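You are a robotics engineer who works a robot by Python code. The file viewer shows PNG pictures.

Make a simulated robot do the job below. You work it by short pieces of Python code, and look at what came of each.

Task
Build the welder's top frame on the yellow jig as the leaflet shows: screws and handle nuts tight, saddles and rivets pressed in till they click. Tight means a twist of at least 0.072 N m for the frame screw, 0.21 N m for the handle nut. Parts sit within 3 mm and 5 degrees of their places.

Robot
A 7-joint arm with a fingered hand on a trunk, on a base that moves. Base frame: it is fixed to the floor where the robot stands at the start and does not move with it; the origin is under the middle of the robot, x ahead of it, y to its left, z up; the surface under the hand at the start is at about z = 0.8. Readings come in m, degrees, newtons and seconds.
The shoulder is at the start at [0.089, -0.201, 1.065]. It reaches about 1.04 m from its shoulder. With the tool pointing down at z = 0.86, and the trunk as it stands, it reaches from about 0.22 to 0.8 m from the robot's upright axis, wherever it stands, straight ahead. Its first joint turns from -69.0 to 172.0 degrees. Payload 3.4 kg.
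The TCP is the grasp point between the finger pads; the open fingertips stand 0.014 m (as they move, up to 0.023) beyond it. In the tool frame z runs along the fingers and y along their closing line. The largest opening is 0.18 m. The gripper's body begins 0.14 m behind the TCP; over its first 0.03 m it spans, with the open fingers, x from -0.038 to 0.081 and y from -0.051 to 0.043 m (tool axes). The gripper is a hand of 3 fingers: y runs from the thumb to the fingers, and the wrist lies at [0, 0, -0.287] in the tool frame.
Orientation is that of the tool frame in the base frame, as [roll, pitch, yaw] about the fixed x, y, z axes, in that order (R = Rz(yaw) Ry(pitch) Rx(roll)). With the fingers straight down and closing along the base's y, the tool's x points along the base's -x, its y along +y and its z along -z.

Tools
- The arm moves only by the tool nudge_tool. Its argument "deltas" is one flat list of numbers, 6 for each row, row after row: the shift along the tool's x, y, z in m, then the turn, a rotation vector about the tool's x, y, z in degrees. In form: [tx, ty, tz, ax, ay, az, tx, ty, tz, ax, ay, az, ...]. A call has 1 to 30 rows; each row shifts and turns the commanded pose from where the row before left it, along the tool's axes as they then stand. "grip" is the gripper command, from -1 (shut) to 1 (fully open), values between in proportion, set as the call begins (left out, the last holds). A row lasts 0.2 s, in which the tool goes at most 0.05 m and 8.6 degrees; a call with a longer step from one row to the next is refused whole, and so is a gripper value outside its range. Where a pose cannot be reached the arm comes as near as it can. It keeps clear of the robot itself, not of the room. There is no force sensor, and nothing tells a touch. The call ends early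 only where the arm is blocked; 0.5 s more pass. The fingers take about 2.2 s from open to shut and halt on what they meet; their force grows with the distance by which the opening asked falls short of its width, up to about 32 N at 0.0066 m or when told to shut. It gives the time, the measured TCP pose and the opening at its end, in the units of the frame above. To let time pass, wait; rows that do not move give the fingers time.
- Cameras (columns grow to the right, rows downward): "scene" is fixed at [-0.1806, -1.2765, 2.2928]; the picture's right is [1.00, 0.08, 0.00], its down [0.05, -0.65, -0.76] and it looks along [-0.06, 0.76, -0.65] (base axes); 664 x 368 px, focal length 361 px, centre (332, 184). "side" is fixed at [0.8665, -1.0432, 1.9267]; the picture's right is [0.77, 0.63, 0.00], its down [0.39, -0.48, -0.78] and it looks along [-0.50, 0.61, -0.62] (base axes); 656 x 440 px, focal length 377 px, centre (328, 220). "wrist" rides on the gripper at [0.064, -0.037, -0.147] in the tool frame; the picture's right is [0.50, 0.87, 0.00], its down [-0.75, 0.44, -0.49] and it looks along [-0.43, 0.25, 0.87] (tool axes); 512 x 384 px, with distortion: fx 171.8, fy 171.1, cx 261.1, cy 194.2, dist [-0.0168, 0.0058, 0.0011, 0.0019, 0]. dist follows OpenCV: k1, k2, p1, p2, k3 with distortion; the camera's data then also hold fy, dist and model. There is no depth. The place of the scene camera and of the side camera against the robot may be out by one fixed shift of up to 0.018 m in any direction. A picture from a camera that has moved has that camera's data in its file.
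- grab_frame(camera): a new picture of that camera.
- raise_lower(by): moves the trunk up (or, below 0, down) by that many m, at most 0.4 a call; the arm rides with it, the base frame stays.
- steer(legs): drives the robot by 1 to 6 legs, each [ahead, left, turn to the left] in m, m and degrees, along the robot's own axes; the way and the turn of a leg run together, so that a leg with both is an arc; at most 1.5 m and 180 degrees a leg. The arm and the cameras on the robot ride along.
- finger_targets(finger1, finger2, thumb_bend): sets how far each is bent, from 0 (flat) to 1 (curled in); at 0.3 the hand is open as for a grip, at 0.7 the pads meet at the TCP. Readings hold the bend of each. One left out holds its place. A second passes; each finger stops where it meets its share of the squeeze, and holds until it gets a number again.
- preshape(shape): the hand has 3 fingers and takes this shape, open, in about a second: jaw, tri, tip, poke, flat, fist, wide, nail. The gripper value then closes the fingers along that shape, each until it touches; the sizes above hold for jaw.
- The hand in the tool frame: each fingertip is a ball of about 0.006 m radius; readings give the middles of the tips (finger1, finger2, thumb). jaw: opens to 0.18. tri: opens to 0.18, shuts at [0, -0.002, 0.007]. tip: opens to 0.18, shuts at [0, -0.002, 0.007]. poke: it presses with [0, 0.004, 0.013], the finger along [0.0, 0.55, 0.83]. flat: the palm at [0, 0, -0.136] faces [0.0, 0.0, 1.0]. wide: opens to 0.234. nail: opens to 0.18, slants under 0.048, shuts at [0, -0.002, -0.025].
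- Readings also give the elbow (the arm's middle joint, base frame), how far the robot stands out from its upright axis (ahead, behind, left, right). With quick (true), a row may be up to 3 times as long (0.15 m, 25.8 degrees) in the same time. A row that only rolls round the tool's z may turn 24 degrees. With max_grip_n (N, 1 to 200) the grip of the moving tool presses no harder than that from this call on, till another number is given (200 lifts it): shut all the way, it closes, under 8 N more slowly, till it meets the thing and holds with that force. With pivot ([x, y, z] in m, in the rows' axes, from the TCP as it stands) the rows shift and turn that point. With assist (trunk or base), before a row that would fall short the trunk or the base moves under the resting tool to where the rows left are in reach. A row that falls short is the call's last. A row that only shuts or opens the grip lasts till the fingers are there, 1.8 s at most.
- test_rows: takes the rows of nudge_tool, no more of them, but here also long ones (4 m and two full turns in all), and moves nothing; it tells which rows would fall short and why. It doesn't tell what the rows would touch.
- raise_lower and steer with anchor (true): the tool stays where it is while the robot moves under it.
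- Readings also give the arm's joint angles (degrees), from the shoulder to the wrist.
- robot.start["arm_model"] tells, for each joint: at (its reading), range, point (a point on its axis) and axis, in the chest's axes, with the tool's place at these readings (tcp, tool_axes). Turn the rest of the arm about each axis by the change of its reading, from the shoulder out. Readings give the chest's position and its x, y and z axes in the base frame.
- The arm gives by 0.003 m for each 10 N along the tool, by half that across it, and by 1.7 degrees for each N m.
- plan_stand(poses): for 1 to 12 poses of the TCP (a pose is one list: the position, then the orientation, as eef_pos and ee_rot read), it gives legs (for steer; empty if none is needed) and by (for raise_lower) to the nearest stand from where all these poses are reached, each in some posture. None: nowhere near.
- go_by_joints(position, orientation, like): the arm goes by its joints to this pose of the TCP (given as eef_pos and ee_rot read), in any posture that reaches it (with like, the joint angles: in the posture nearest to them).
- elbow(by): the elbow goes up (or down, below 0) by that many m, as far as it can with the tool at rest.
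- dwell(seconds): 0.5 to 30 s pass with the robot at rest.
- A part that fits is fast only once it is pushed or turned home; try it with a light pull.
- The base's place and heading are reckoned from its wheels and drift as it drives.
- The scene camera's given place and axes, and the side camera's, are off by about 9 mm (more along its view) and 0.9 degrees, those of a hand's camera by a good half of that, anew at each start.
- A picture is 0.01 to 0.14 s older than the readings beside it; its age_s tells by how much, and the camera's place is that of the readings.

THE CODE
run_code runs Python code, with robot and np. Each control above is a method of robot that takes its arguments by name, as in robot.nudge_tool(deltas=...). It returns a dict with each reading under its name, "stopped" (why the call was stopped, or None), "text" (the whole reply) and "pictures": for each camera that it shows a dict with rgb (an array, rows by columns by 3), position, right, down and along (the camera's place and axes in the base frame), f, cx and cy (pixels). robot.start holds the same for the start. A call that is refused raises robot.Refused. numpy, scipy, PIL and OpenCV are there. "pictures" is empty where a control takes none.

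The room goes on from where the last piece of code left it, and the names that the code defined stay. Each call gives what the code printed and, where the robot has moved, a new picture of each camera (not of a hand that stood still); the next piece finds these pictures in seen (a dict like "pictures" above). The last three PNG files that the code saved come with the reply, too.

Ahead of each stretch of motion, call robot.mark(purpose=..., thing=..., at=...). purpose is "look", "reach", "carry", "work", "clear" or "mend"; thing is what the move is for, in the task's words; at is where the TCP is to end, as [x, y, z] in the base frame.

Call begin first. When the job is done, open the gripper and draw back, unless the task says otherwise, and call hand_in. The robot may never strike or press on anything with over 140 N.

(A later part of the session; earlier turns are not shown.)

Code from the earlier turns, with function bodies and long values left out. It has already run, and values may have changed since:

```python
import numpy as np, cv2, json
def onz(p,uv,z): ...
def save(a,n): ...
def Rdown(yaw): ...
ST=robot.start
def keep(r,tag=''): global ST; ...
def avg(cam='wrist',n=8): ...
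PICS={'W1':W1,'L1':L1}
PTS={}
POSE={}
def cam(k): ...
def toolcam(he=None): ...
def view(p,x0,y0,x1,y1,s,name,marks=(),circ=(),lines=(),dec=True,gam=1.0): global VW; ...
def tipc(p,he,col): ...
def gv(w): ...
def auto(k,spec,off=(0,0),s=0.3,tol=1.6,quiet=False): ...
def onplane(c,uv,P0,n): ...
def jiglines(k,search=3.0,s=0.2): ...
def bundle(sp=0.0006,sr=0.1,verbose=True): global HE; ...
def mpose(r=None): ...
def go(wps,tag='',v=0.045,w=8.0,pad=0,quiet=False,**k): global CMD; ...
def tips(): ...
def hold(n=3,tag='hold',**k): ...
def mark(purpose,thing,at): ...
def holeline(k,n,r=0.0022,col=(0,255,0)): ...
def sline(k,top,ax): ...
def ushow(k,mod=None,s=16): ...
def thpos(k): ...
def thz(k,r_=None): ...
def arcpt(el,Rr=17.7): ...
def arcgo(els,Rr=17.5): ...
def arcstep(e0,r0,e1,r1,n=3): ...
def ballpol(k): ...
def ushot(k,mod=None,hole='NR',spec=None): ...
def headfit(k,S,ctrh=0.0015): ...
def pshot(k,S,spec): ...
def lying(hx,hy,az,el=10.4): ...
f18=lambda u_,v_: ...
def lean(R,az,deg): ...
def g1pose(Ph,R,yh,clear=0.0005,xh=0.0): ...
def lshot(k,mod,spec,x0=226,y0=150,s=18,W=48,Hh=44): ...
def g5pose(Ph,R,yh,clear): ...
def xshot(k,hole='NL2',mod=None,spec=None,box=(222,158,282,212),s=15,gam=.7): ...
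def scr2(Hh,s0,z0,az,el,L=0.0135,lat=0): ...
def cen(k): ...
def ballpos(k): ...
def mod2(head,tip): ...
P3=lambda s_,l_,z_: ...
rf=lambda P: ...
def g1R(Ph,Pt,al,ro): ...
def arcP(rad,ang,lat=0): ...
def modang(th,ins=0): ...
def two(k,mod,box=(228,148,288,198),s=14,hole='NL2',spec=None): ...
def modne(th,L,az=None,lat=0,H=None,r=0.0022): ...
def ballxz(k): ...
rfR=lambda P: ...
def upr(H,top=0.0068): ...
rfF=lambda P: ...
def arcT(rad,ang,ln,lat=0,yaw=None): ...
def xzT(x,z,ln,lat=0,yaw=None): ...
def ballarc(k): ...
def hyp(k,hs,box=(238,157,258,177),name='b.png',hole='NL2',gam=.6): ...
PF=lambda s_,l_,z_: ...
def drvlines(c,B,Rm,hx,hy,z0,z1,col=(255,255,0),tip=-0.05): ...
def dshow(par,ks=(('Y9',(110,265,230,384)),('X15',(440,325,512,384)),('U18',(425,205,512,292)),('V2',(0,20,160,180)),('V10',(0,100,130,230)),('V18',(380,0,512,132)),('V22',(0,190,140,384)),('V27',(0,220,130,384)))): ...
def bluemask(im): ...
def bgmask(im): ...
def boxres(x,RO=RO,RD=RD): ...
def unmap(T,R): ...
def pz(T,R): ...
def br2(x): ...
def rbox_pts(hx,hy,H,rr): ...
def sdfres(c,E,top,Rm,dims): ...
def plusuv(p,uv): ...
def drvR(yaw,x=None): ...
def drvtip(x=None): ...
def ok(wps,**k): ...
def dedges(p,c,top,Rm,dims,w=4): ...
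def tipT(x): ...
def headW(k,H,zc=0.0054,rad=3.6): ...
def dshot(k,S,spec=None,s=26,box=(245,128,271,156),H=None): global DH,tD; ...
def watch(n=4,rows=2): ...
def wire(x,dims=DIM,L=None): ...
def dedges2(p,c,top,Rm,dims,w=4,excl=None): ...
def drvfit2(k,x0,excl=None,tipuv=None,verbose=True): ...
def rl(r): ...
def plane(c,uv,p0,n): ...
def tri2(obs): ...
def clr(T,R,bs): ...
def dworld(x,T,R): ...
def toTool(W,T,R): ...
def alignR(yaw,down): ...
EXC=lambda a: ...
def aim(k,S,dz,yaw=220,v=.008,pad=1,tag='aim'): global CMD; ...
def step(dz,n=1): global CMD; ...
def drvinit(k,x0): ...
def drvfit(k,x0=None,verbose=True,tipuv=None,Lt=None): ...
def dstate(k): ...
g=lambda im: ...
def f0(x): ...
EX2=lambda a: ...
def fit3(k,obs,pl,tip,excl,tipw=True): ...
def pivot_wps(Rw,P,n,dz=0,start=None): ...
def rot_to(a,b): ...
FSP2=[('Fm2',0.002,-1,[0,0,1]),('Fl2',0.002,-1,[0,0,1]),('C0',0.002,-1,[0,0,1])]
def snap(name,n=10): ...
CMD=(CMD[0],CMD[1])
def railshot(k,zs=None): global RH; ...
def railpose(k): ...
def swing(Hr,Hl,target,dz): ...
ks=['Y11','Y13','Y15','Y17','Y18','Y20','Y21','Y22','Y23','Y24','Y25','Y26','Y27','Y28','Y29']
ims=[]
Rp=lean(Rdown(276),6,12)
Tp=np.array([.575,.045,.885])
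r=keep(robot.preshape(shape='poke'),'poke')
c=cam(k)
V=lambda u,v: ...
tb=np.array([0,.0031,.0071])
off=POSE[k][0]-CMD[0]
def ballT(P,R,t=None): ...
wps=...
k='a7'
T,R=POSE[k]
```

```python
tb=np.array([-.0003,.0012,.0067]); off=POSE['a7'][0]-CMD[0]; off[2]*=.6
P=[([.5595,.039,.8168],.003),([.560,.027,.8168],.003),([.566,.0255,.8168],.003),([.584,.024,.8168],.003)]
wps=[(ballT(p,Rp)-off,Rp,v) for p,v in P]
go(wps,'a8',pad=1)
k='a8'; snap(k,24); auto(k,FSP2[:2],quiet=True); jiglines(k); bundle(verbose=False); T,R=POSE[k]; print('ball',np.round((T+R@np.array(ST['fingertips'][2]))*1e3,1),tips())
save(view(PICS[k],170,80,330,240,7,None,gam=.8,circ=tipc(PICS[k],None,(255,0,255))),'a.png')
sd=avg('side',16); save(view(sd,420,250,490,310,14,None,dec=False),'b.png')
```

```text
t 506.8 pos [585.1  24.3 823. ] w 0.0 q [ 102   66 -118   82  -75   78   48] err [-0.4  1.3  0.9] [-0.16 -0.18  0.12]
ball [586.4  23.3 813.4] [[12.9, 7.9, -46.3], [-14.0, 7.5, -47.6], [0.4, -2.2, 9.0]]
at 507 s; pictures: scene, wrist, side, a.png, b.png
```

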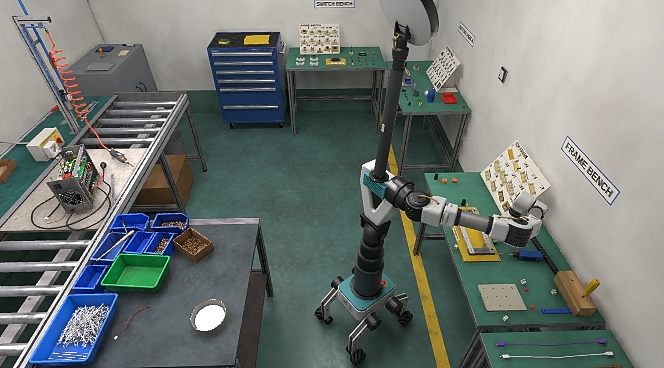

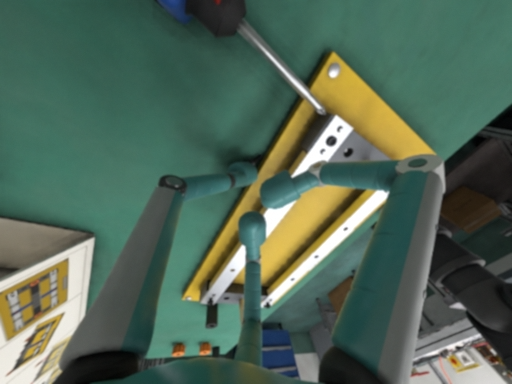

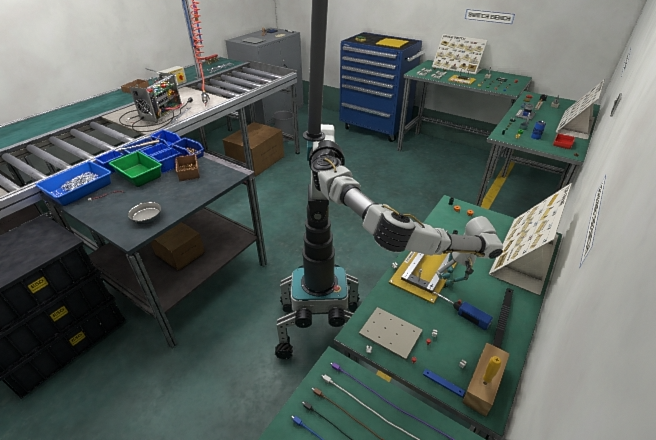

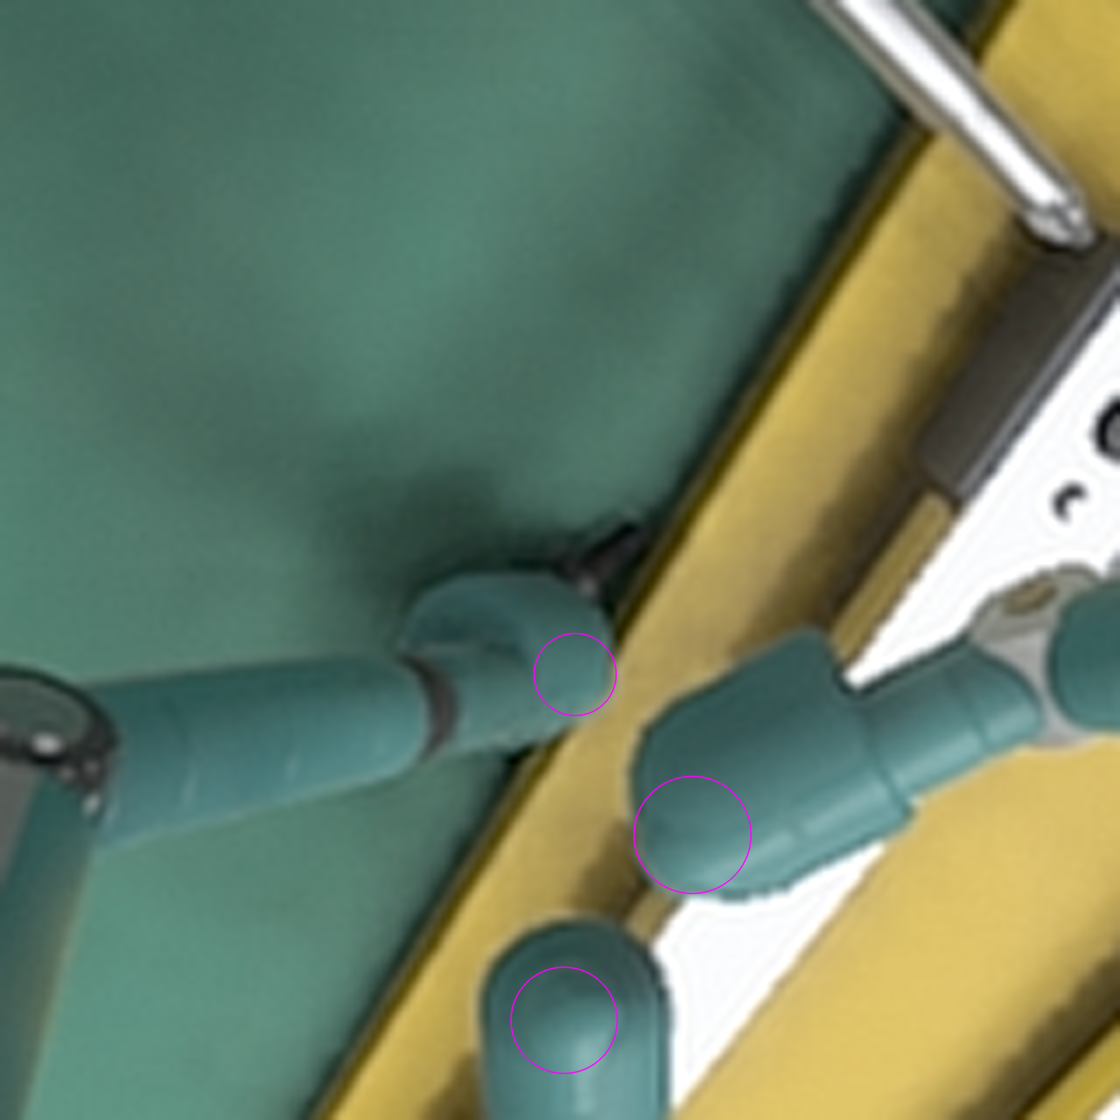

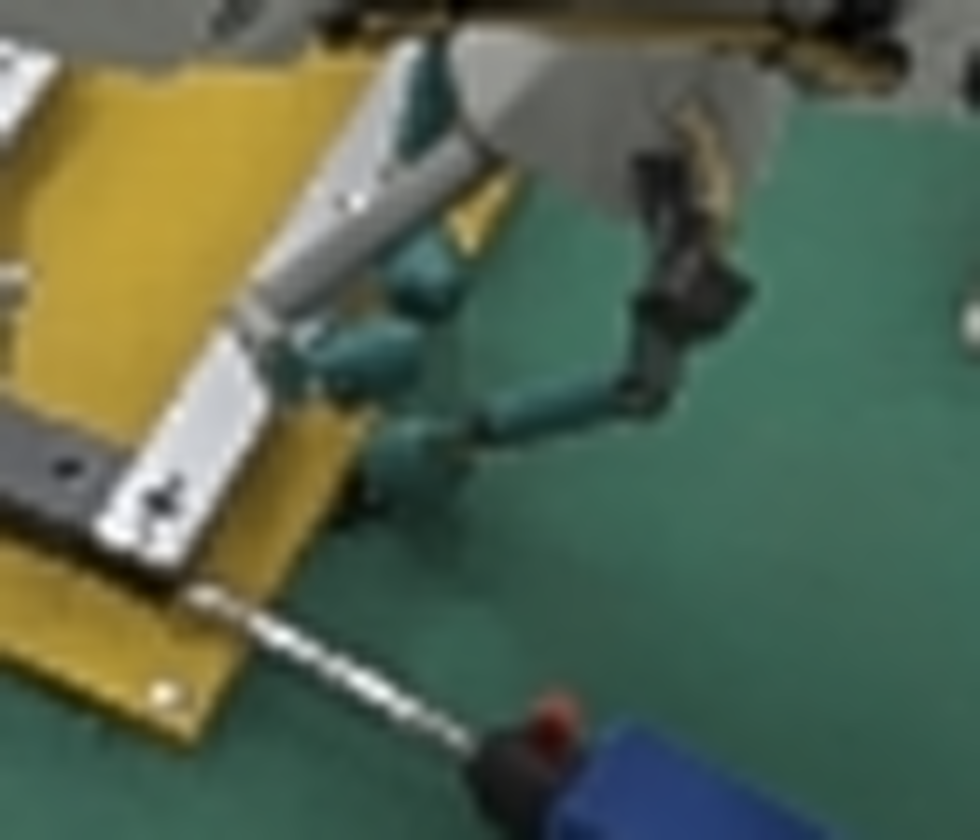

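```python
k='a8'; c=cam(k); V=lambda u,v:np.array([170+(u+.5)/7-.5,80+(v+.5)/7-.5])
tp_=onz(c,V(636,530),.8028); hd_=onz(c,V(578,574),.8047); print(np.round(tp_*1e3,1),np.round(hd_*1e3,1))
ed=lambda y:PTS['JcRf'][0]+(y-PTS['JcRf'][1])*(PTS['JcLf'][0]-PTS['JcRf'][0])/(PTS['JcLf'][1]-PTS['JcRf'][1]); print(ed(tp_[1]),ed(hd_[1]),ed(.023))
ax=(tp_-hd_)/np.linalg.norm(tp_-hd_)
save(np.hstack([view(PICS[k],235,140,275,180,20,None,gam=.55),view(PICS[k],235,140,275,180,20,None,gam=.55,lines=sline(k,tp_-ax*.0135,ax))]),'a.png')
```

```text
[587.8   3.2 802.8] [591.7  12.8 804.7]
0.5830461122201662 0.5820469181684055 0.5809833227023206
at 507 s; pictures: a.png
```

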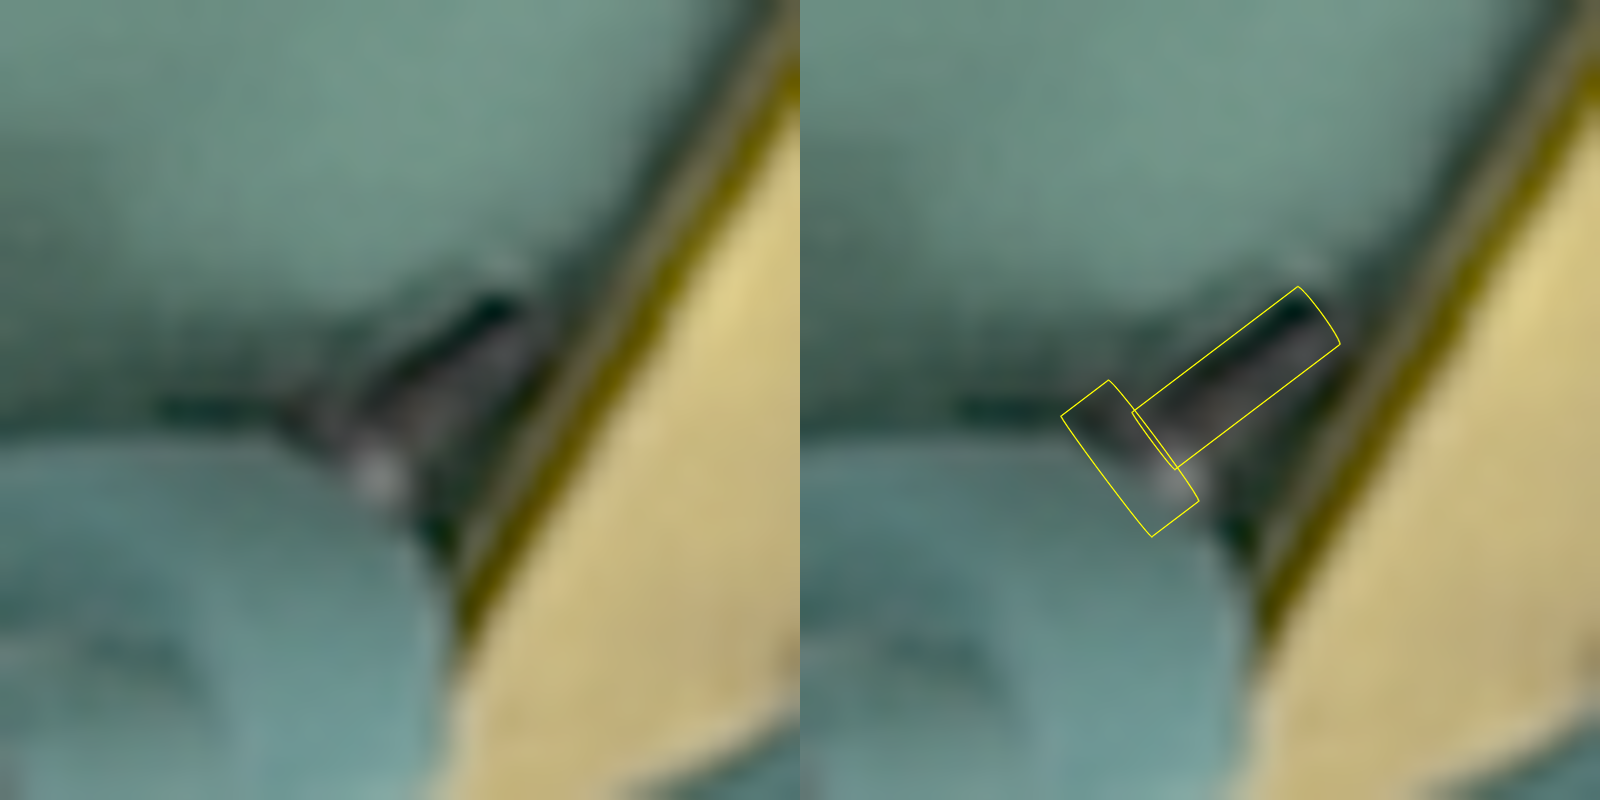

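```python
tb=np.array([0,-.0005,.0078]); off=POSE['a8'][0]-CMD[0]; off[2]*=.6
go([(ballT([.5895,.027,.8135],Rp)-off,Rp,.003),(ballT([.5885,.0255,.8082],Rp)-off,Rp,.003)],'a9',pad=1)
k='a9'; snap(k,16); jiglines(k); bundle(verbose=False); T,R=POSE[k]; print('ball',np.round((T+R@np.array(ST['fingertips'][2]))*1e3,1),tips())
save(view(PICS[k],215,130,295,200,12,None,gam=.6,circ=tipc(PICS[k],None,(255,0,255)),lines=sline(k,tp_-ax*.0135,ax)),'a.png')
```

```text
t 508.1 pos [589.8  26.2 814.8] w 0.0 q [ 101   65 -118   81  -75   78   47] err [ 0.8  1.3 -0.8] [-0.16 -0.19  0.12]
ball [588.9  24.9 809.2] [[12.9, 7.9, -46.3], [-14.0, 7.5, -47.6], [-0.1, -0.2, 6.6]]
at 508 s; pictures: scene, wrist, side, a.png
```

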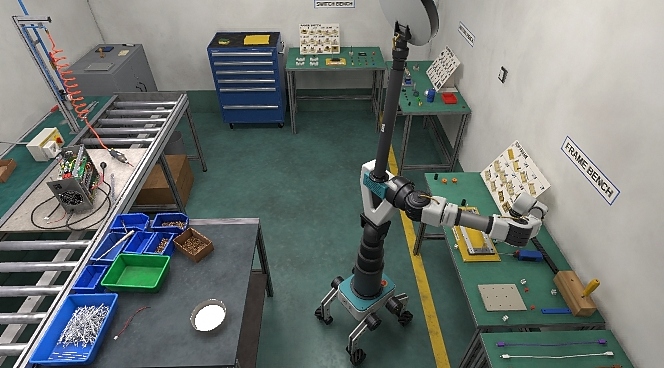

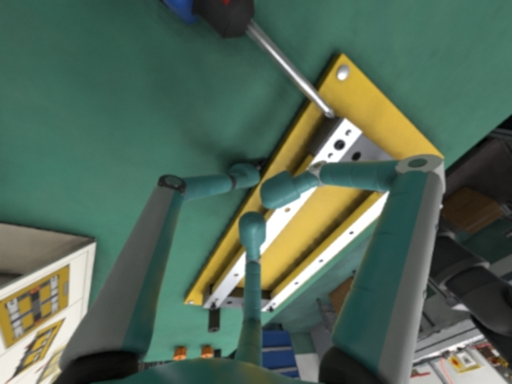

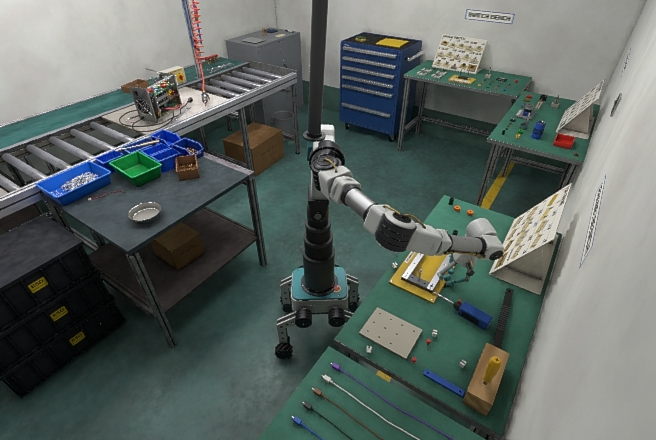

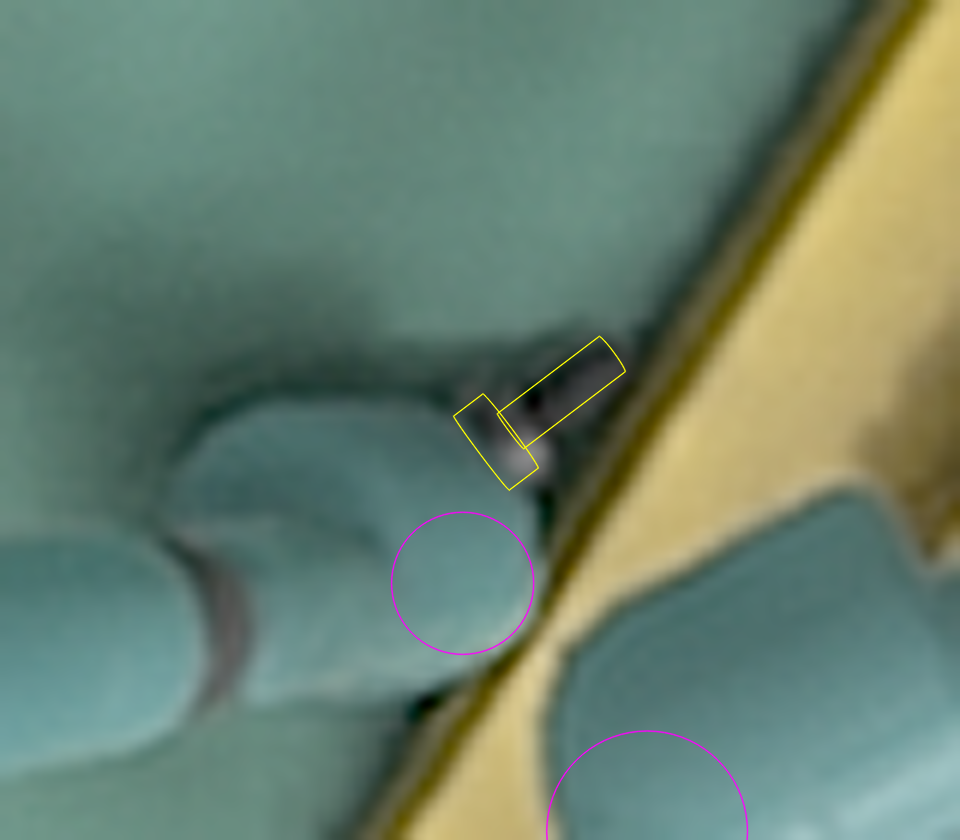

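```python
tb=np.array([0,-.0002,.0068]); off=POSE['a9'][0]-CMD[0]; off[2]=0
P=[([.587,.023,.8078],.003),([.5882,.0095,.8078],.003),([.610,.009,.8078],.003)]
mark('mend','frame screw',ballT(P[-1][0],Rp))
go([(ballT(p,Rp)-off,Rp,v) for p,v in P],'a10',pad=1)
k='a10'; snap(k,16); jiglines(k); bundle(verbose=False); T,R=POSE[k]; print('ball',np.round((T+R@np.array(ST['fingertips'][2]))*1e3,1),tips())
save(view(PICS[k],190,110,310,220,9,None,gam=.6,circ=tipc(PICS[k],None,(255,0,255))),'a.png')
sd=avg('side',16); save(view(sd,420,250,490,310,14,None,dec=False),'b.png')
```

```text
t 511.2 pos [611.9  10.3 815.5] w 0.0 q [ 102   65 -119   77  -73   78   43] err [1.6 1.1 1. ] [-0.16 -0.19  0.12]
ball [609.9  10.1 808.9] [[12.9, 7.9, -46.3], [-14.0, 7.5, -47.6], [-0.1, -0.2, 6.6]]
at 511 s; pictures: scene, wrist, side, a.png, b.png
```

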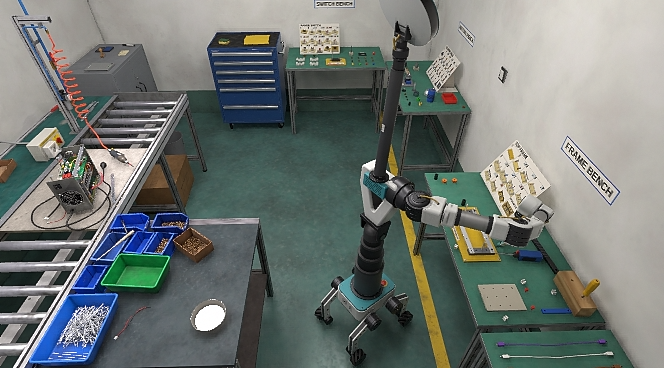

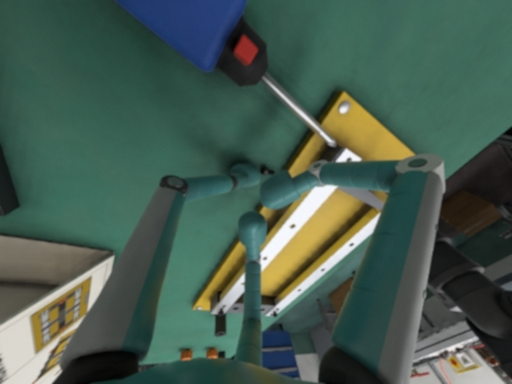

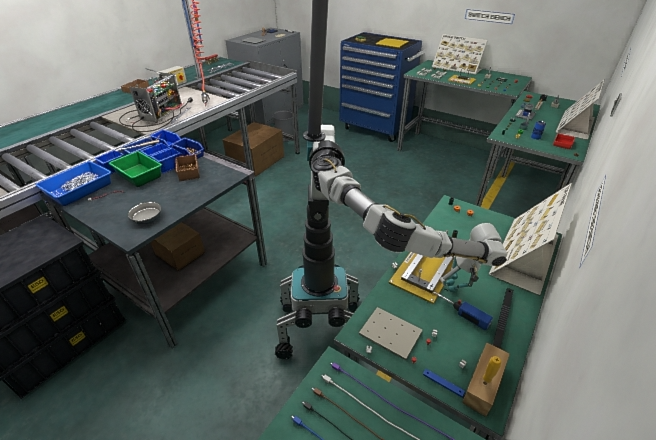

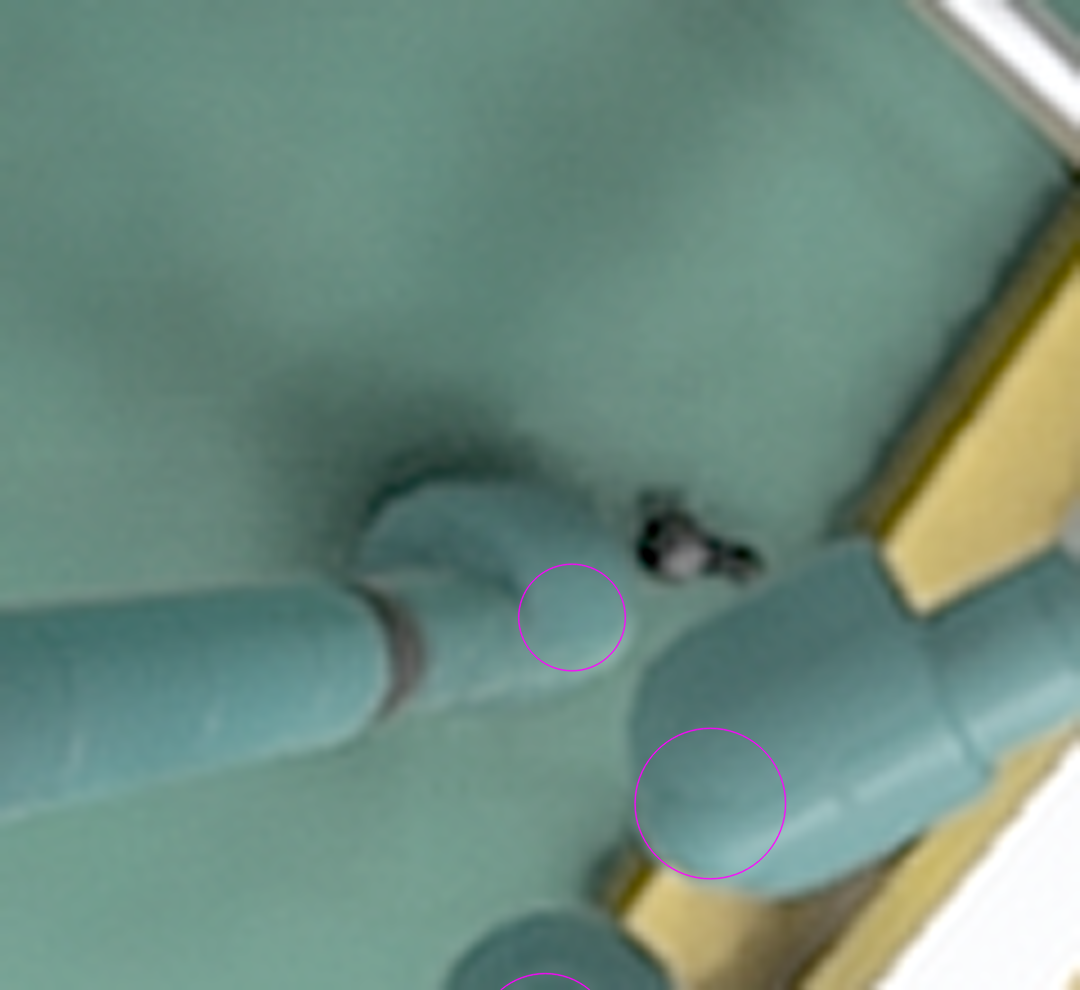

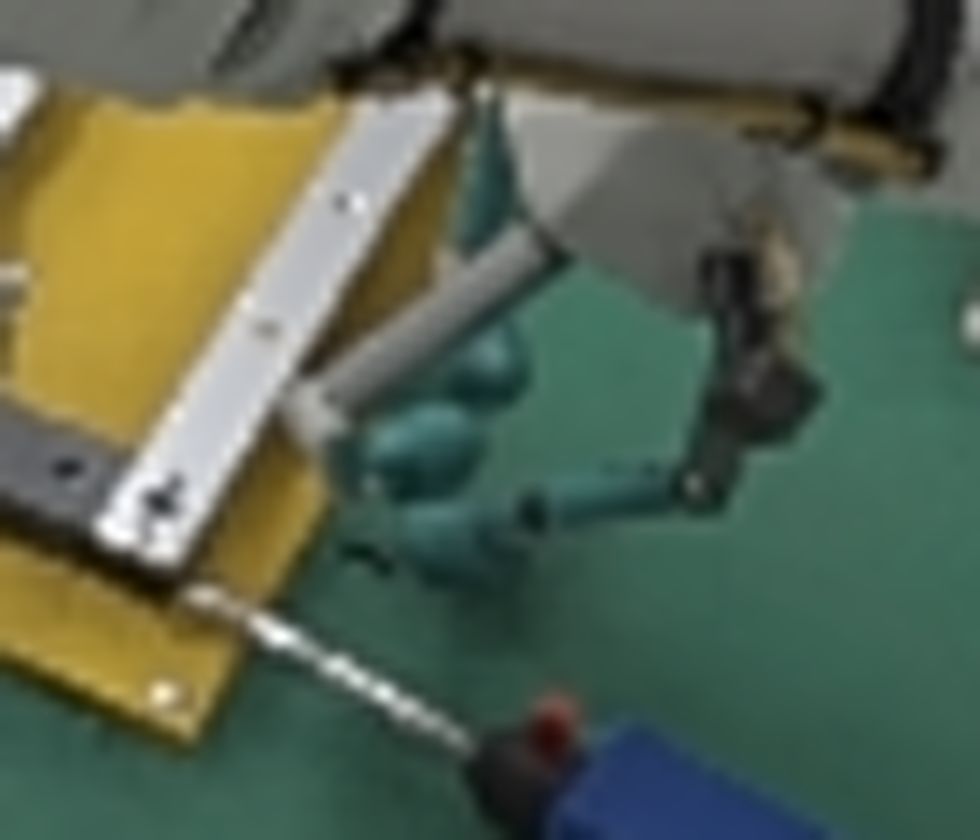

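```python
k='a10'; c=cam(k); V=lambda u,v:np.array([190+(u+.5)/9-.5,110+(v+.5)/9-.5])
tp_=onz(c,V(757,566),.8028); hd_=onz(c,V(672,545),.8047); print(np.round(tp_*1e3,1),np.round(hd_*1e3,1),ed(hd_[1]),np.degrees(np.arctan2(*(tp_-hd_)[[1,0]])))
tc=toolcam()
for nm,uv in [('DIP',(192,182)),('PIP',(76,165)),('padend',(210,177))]: print(nm,np.round(onplane(tc,np.array(uv,float),np.zeros(3),np.array([1.,0,0]))*1e3,1))
print(PICS['Y11']['rd']['fingertips'])
c11=cam('Y11'); T,R=POSE['Y11']; h11=onz(c11,np.array([215+153.5/4-.5,135+235.5/4-.5]),.8050); print('Y11 head',np.round(h11*1e3,1),np.round((h11-PTS['FL2'])*1e3,1))
for kk in ['Y13','Y17','Y18']: print(kk,np.round((POSE[kk][0]-PTS['FL2'])*1e3,1))
c18=cam('Y18'); print('Y18 head',np.round((onz(c18,np.array([215+(1447-1280+.5)/4-.5,135+150.5/4-.5]),.834)-PTS['FL2'])*1e3,1),'tip',np.round((onz(c18,np.array([215+(1445-1280+.5)/4-.5,135+108.5/4-.5]),.832)-PTS['FL2'])*1e3,1))
save(np.hstack([view(PICS[k],250,155,290,190,20,None,gam=.55,lines=sline(k,hd_-(tp_-hd_)/np.linalg.norm(tp_-hd_)*.0015,(tp_-hd_)/np.linalg.norm(tp_-hd_))),view(PICS['Y18'],237,148,277,183,20,None,gam=.8,lines=holeline('Y18','FL2'))]),'a.png')
```

```text
[592.4  -4.3 802.8] [603.6  -1.8 804.7] 0.5835626610472543 -167.31034778111538
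DIP [  0.  -43.5 -48.9]
PIP [  0.  -88.3 -77.9]
padend [  0.  -35.7 -31.5]
[[0.0148, 0.0084, -0.0253], [-0.0147, 0.0078, -0.0248], [-0.0001, -0.0177, -0.0246]]
Y11 head [ 707.  -302.6  805. ] [ 179.7 -528.4  -25.3]
Y13 [ 178.1 -530.5   -9. ]
Y17 [ -5.4   7.7 -18.9]
Y18 [-6.1  7.6 32.9]
Y18 head [-9.5  8.1  3.7] tip [-1.5 -0.3  1.7]
at 511 s; pictures: a.png
```

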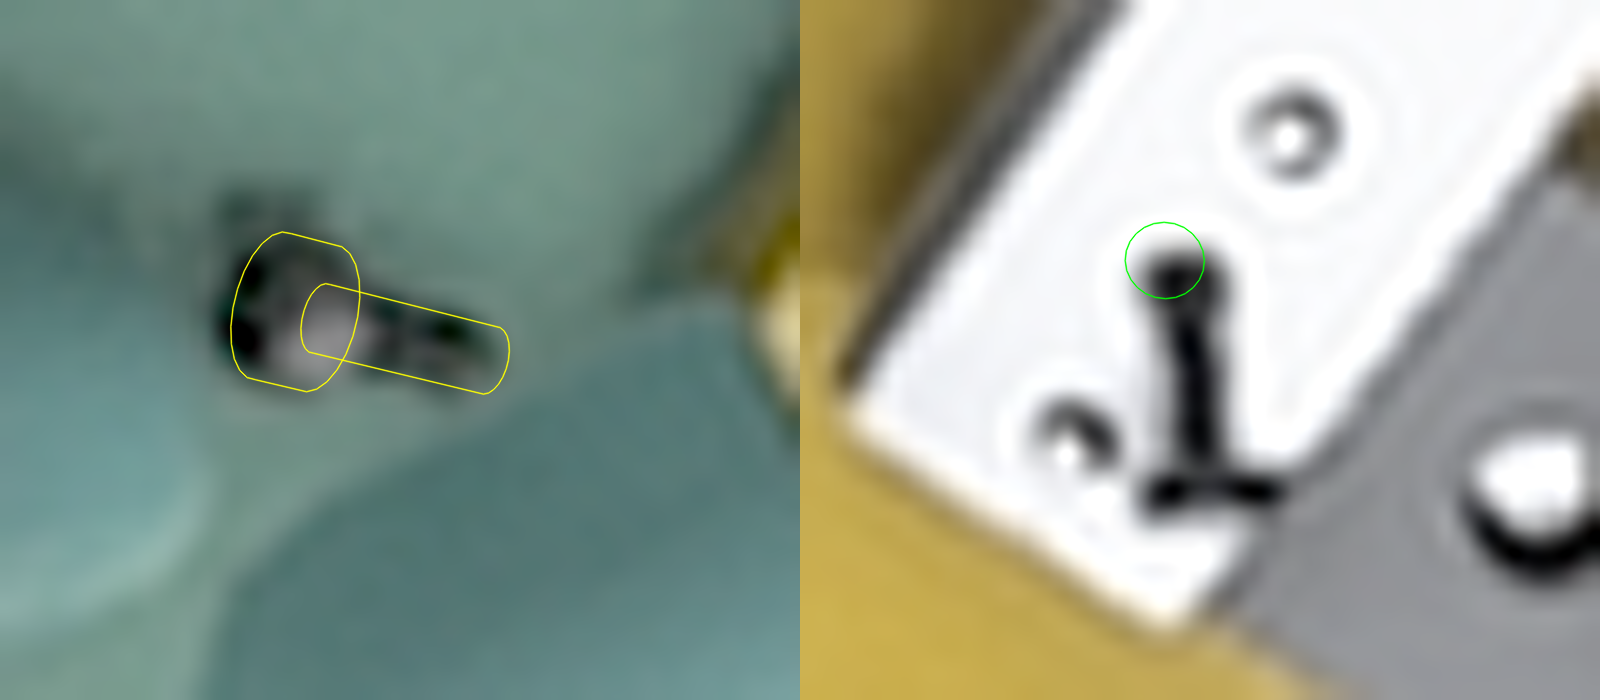

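```python
HD=hd_.copy(); T,R=CMD; Rn=Rdown(161)
w1=[(T+[.003,.004,.02],R,.01),(np.array([.606,0,.885]),Rn,.03,8.5)]
w2=[(np.r_[HD[:2]+[.001,0],.86],Rn),(np.r_[HD[:2]+[.001,0],.782],Rn)]
assert ok(w1+w2)
mark('mend','frame screw',np.r_[HD[:2],.782])
go(w1,'a11')
r=keep(robot.preshape(shape='nail'),'nail')
go([(np.r_[HD[:2]+[.001,0],.875],Rn,.0015),(np.r_[HD[:2]+[.001,0],.803],Rn,.012)],'a11',grip=gv(.017),max_grip_n=5,pad=1); print(tips())
k='a11'; snap(k,24); jiglines(k); bundle(verbose=False); T,R=POSE[k]; c=cam(k); print(np.round(T*1e3,1),np.round(R.T@(HD-T)*1e3,1))
ax=(tp_-hd_)/np.linalg.norm(tp_-hd_)
save(np.hstack([view(PICS[k],200,130,310,240,7,None,gam=.7,circ=tipc(PICS[k],None,(255,0,255)),lines=sline(k,hd_-ax*.0015,ax)),view(PICS[k],235,155,270,190,22,None,gam=.6)]),'a.png')
```

```text
t 515.2 pos [605.5   1.3 885.5] w 0.0 q [ 115   73 -120   94  -85   80  170] err [-0.5  1.3  0.5] [-0.32 -0.16 -0.08]
t 519.4 pos [6.034e+02 2.000e-01 8.050e+02] w 0.016 q [ 106   72 -121   92  -87   70  170] err [-1.2  1.9  2. ] [-0.1  -0.13  0.02]
[[12.6, 7.4, -26.0], [-12.1, 6.8, -24.4], [-0.8, -15.2, -23.9]]
[604.1  -1.3 805.5] [ 0.4 -0.6  0.8]
at 519 s; pictures: scene, wrist, side, a.png
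```

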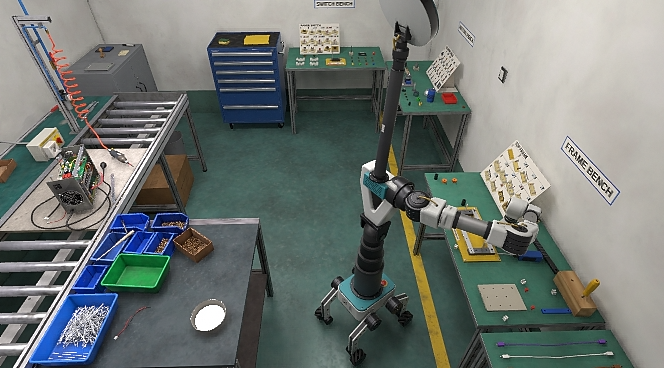

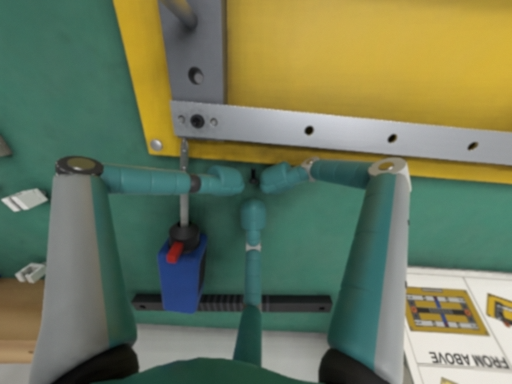

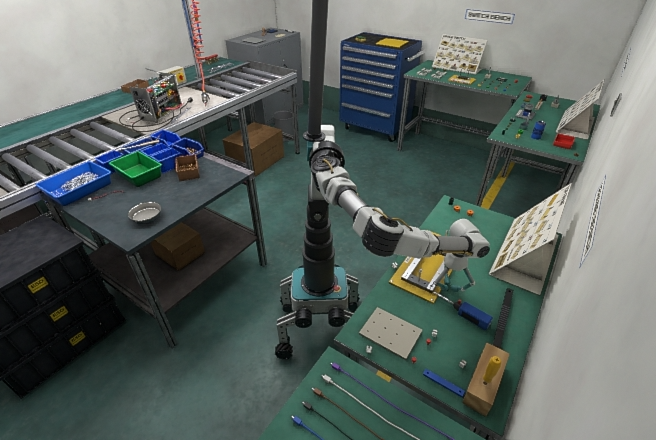

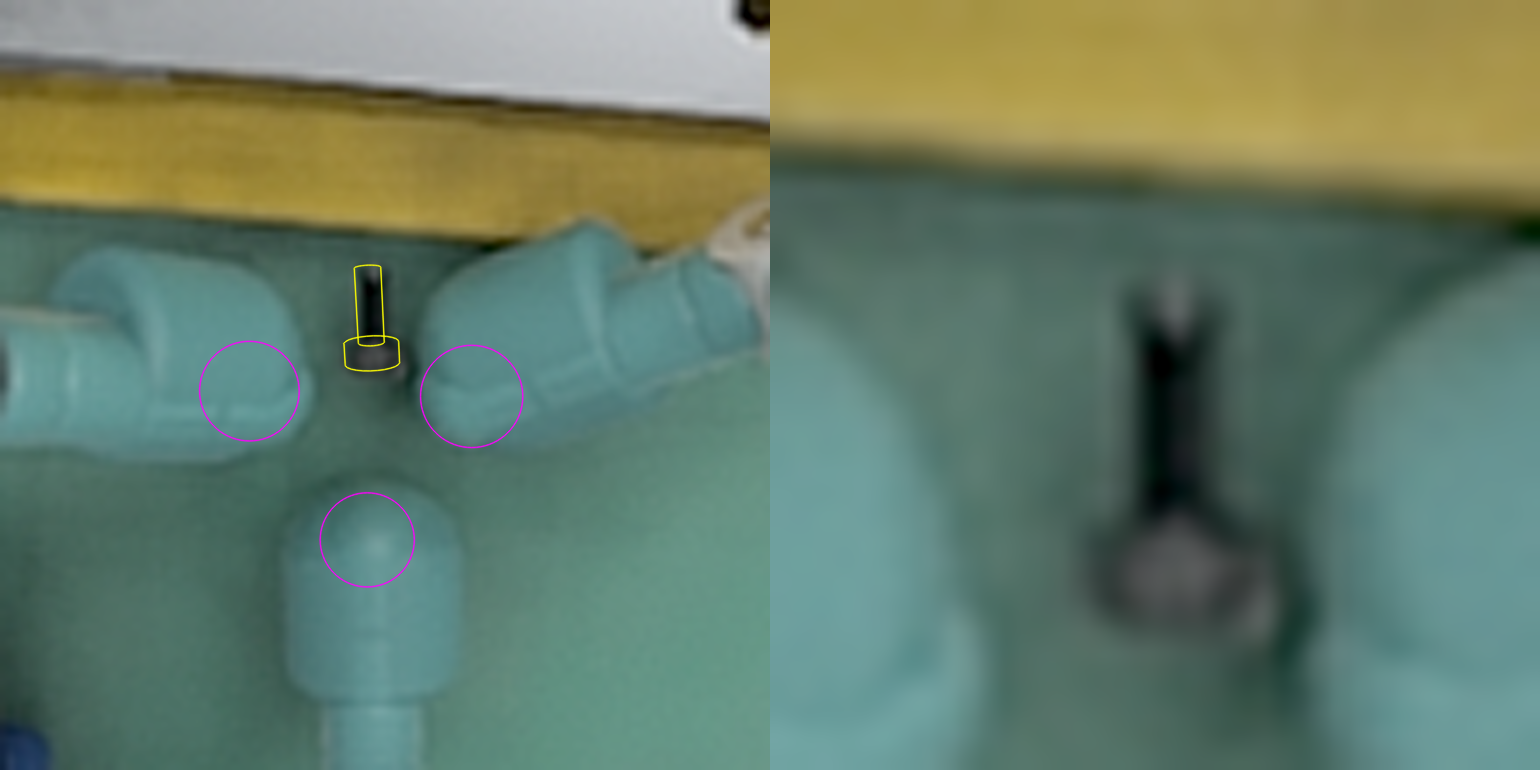

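```python
T,R=CMD; Tm=POSE['a11'][0]
go([(T+[.0002,-.0003,-.017],R,.008),(T+[.0002,-.0003,.7822-Tm[2]],R,.003)],'a12',pad=1); print(tips())
k='a12'; snap(k,16); jiglines(k); bundle(verbose=False); T,R=POSE[k]; print(np.round(T*1e3,1),np.round((np.array(ST['fingertips'])@R.T+T)*1e3,1))
save(view(PICS[k],215,150,295,230,10,None,gam=.7,circ=tipc(PICS[k],None,(255,0,255))),'a.png')
```

```text
t 521.2 pos [6.052e+02 5.000e-01 7.842e+02] w 0.0165 q [ 103   71 -121   90  -87   68  169] err [0.5 2.5 4.4] [ 0.28  0.06 -0.08]
[[10.1, 7.4, -26.0], [-13.1, 6.8, -23.7], [-0.8, -15.2, -23.9]]
[ 6.050e+02 -6.000e-01  7.846e+02] [[598.    9.5 810.7]
 [619.7   1.4 808.3]
 [600.9 -15.4 808.5]]
at 521 s; pictures: scene, wrist, side, a.png
```

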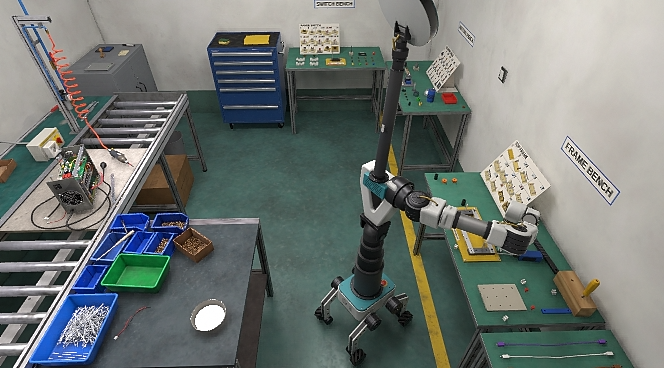

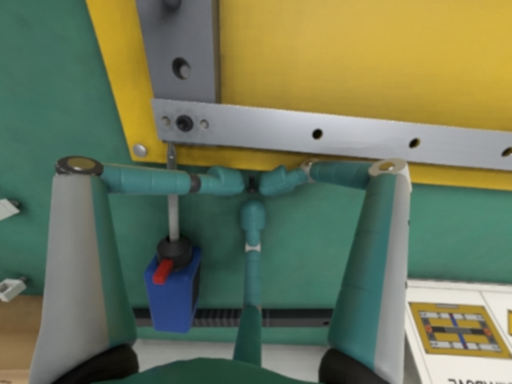

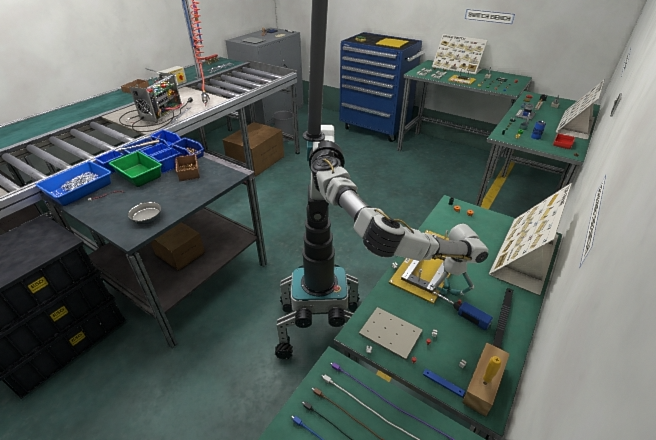

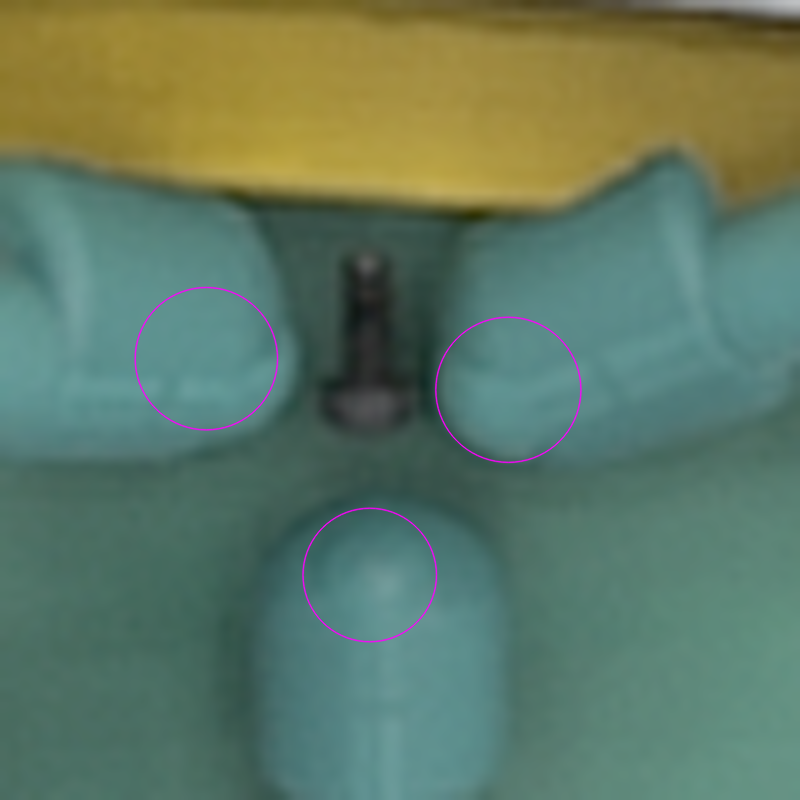

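```python
T,R=CMD
go([(T+[.0017,-.0012,0],R,.003)],'a13',pad=1); T,R=mpose(); print(tips(),np.round((np.array(ST['fingertips'])@R.T+T)*1e3,1).tolist())
hold(1,grip=-1,max_grip_n=5); T,R=mpose(); print(np.round(T*1e3,1),np.round((np.array(ST['fingertips'])@R.T+T)*1e3,1).tolist())
k='a13'; snap(k,16)
save(view(PICS[k],215,150,295,230,10,None,gam=.7,circ=tipc(PICS[k],None,(255,0,255))),'a.png')
```

```text
t 521.9 pos [607.1  -0.8 785.4] w 0.0166 q [ 103   71 -121   90  -87   68  168] err [0.7 2.4 5.6] [ 0.32  0.15 -0.08]
[[12.6, 7.4, -24.6], [-13.1, 6.8, -23.7], [-0.8, -15.2, -23.9]] [[597.7, 10.2, 810.0], [621.8, 1.2, 809.0], [603.0, -15.6, 809.2]]
t 523.0 w 0.0036 tips [[9.1, 7.9, -25.7], [-3.2, 1.9, -25.4], [0.5, -7.6, -26.7]] err [1.2 2.1 2.4]
[607.6  -1.1 782.2] [[601.7, 9.2, 807.9], [611.3, -0.5, 807.6], [604.7, -8.2, 808.8]]
at 523 s; pictures: scene, wrist, side, a.png
```

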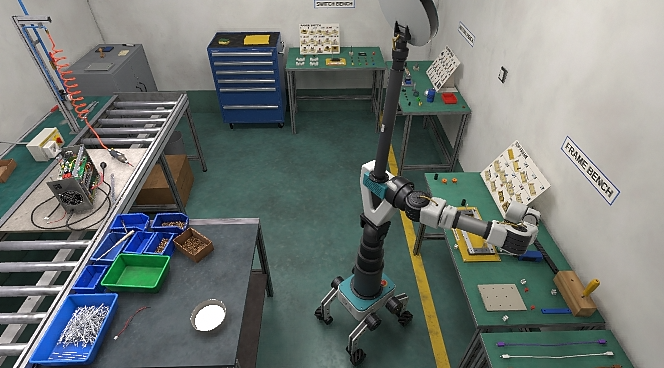

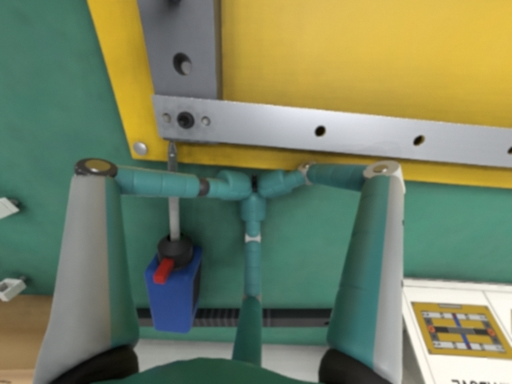

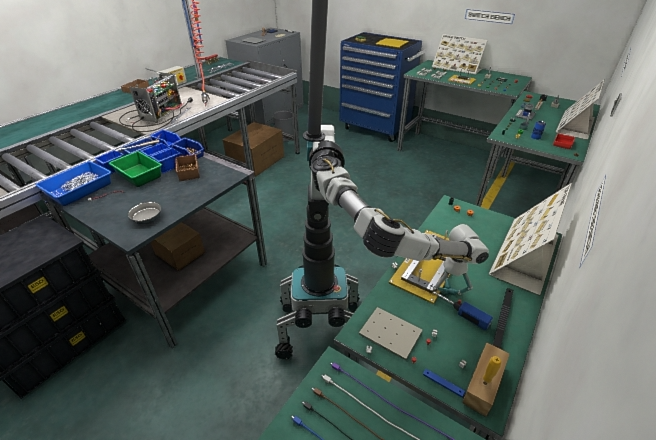

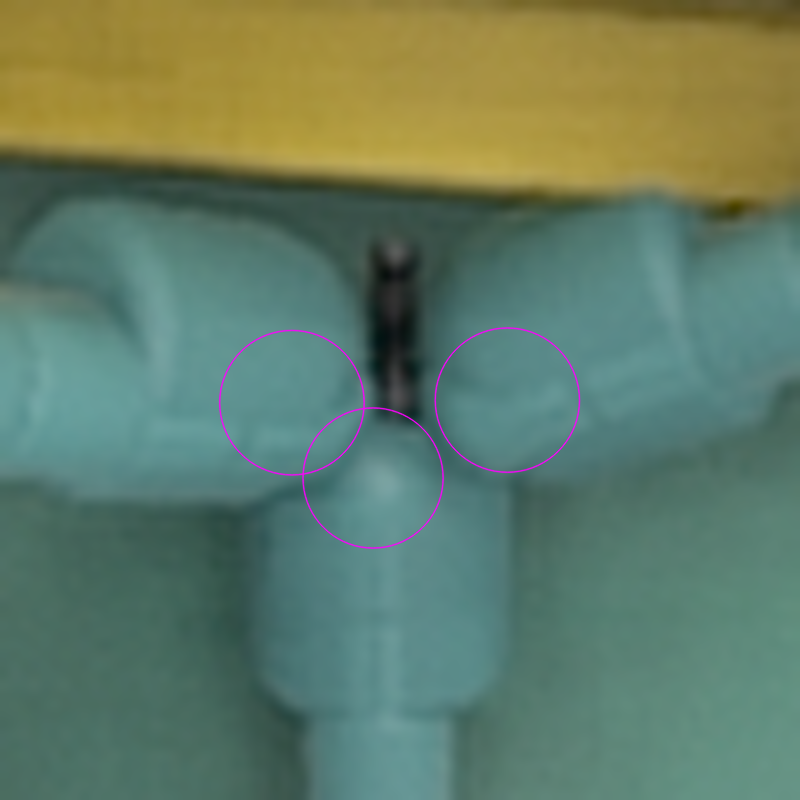

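```python
T,R=CMD
go([(T+[0,0,.006],R,.003),(T+[0,0,.024],R,.008)],'a14',pad=1); print(tips())
k='a14'; snap(k,24); jiglines(k); bundle(verbose=False)
save(np.hstack([view(PICS[kk],230,160,280,210,15,None,gam=.6) for kk in ('a13','a14')]),'a.png')
```

```text
t 524.5 pos [606.7  -2.3 804.6] w 0.0035 q [ 105   72 -120   91  -87   71  169] err [0.3 0.9 0.8] [-0.1  -0.13 -0.18]
[[8.1, 6.0, -25.3], [-4.3, 2.6, -24.9], [-0.5, -7.4, -25.2]]
at 524 s; pictures: scene, wrist, side, a.png
```

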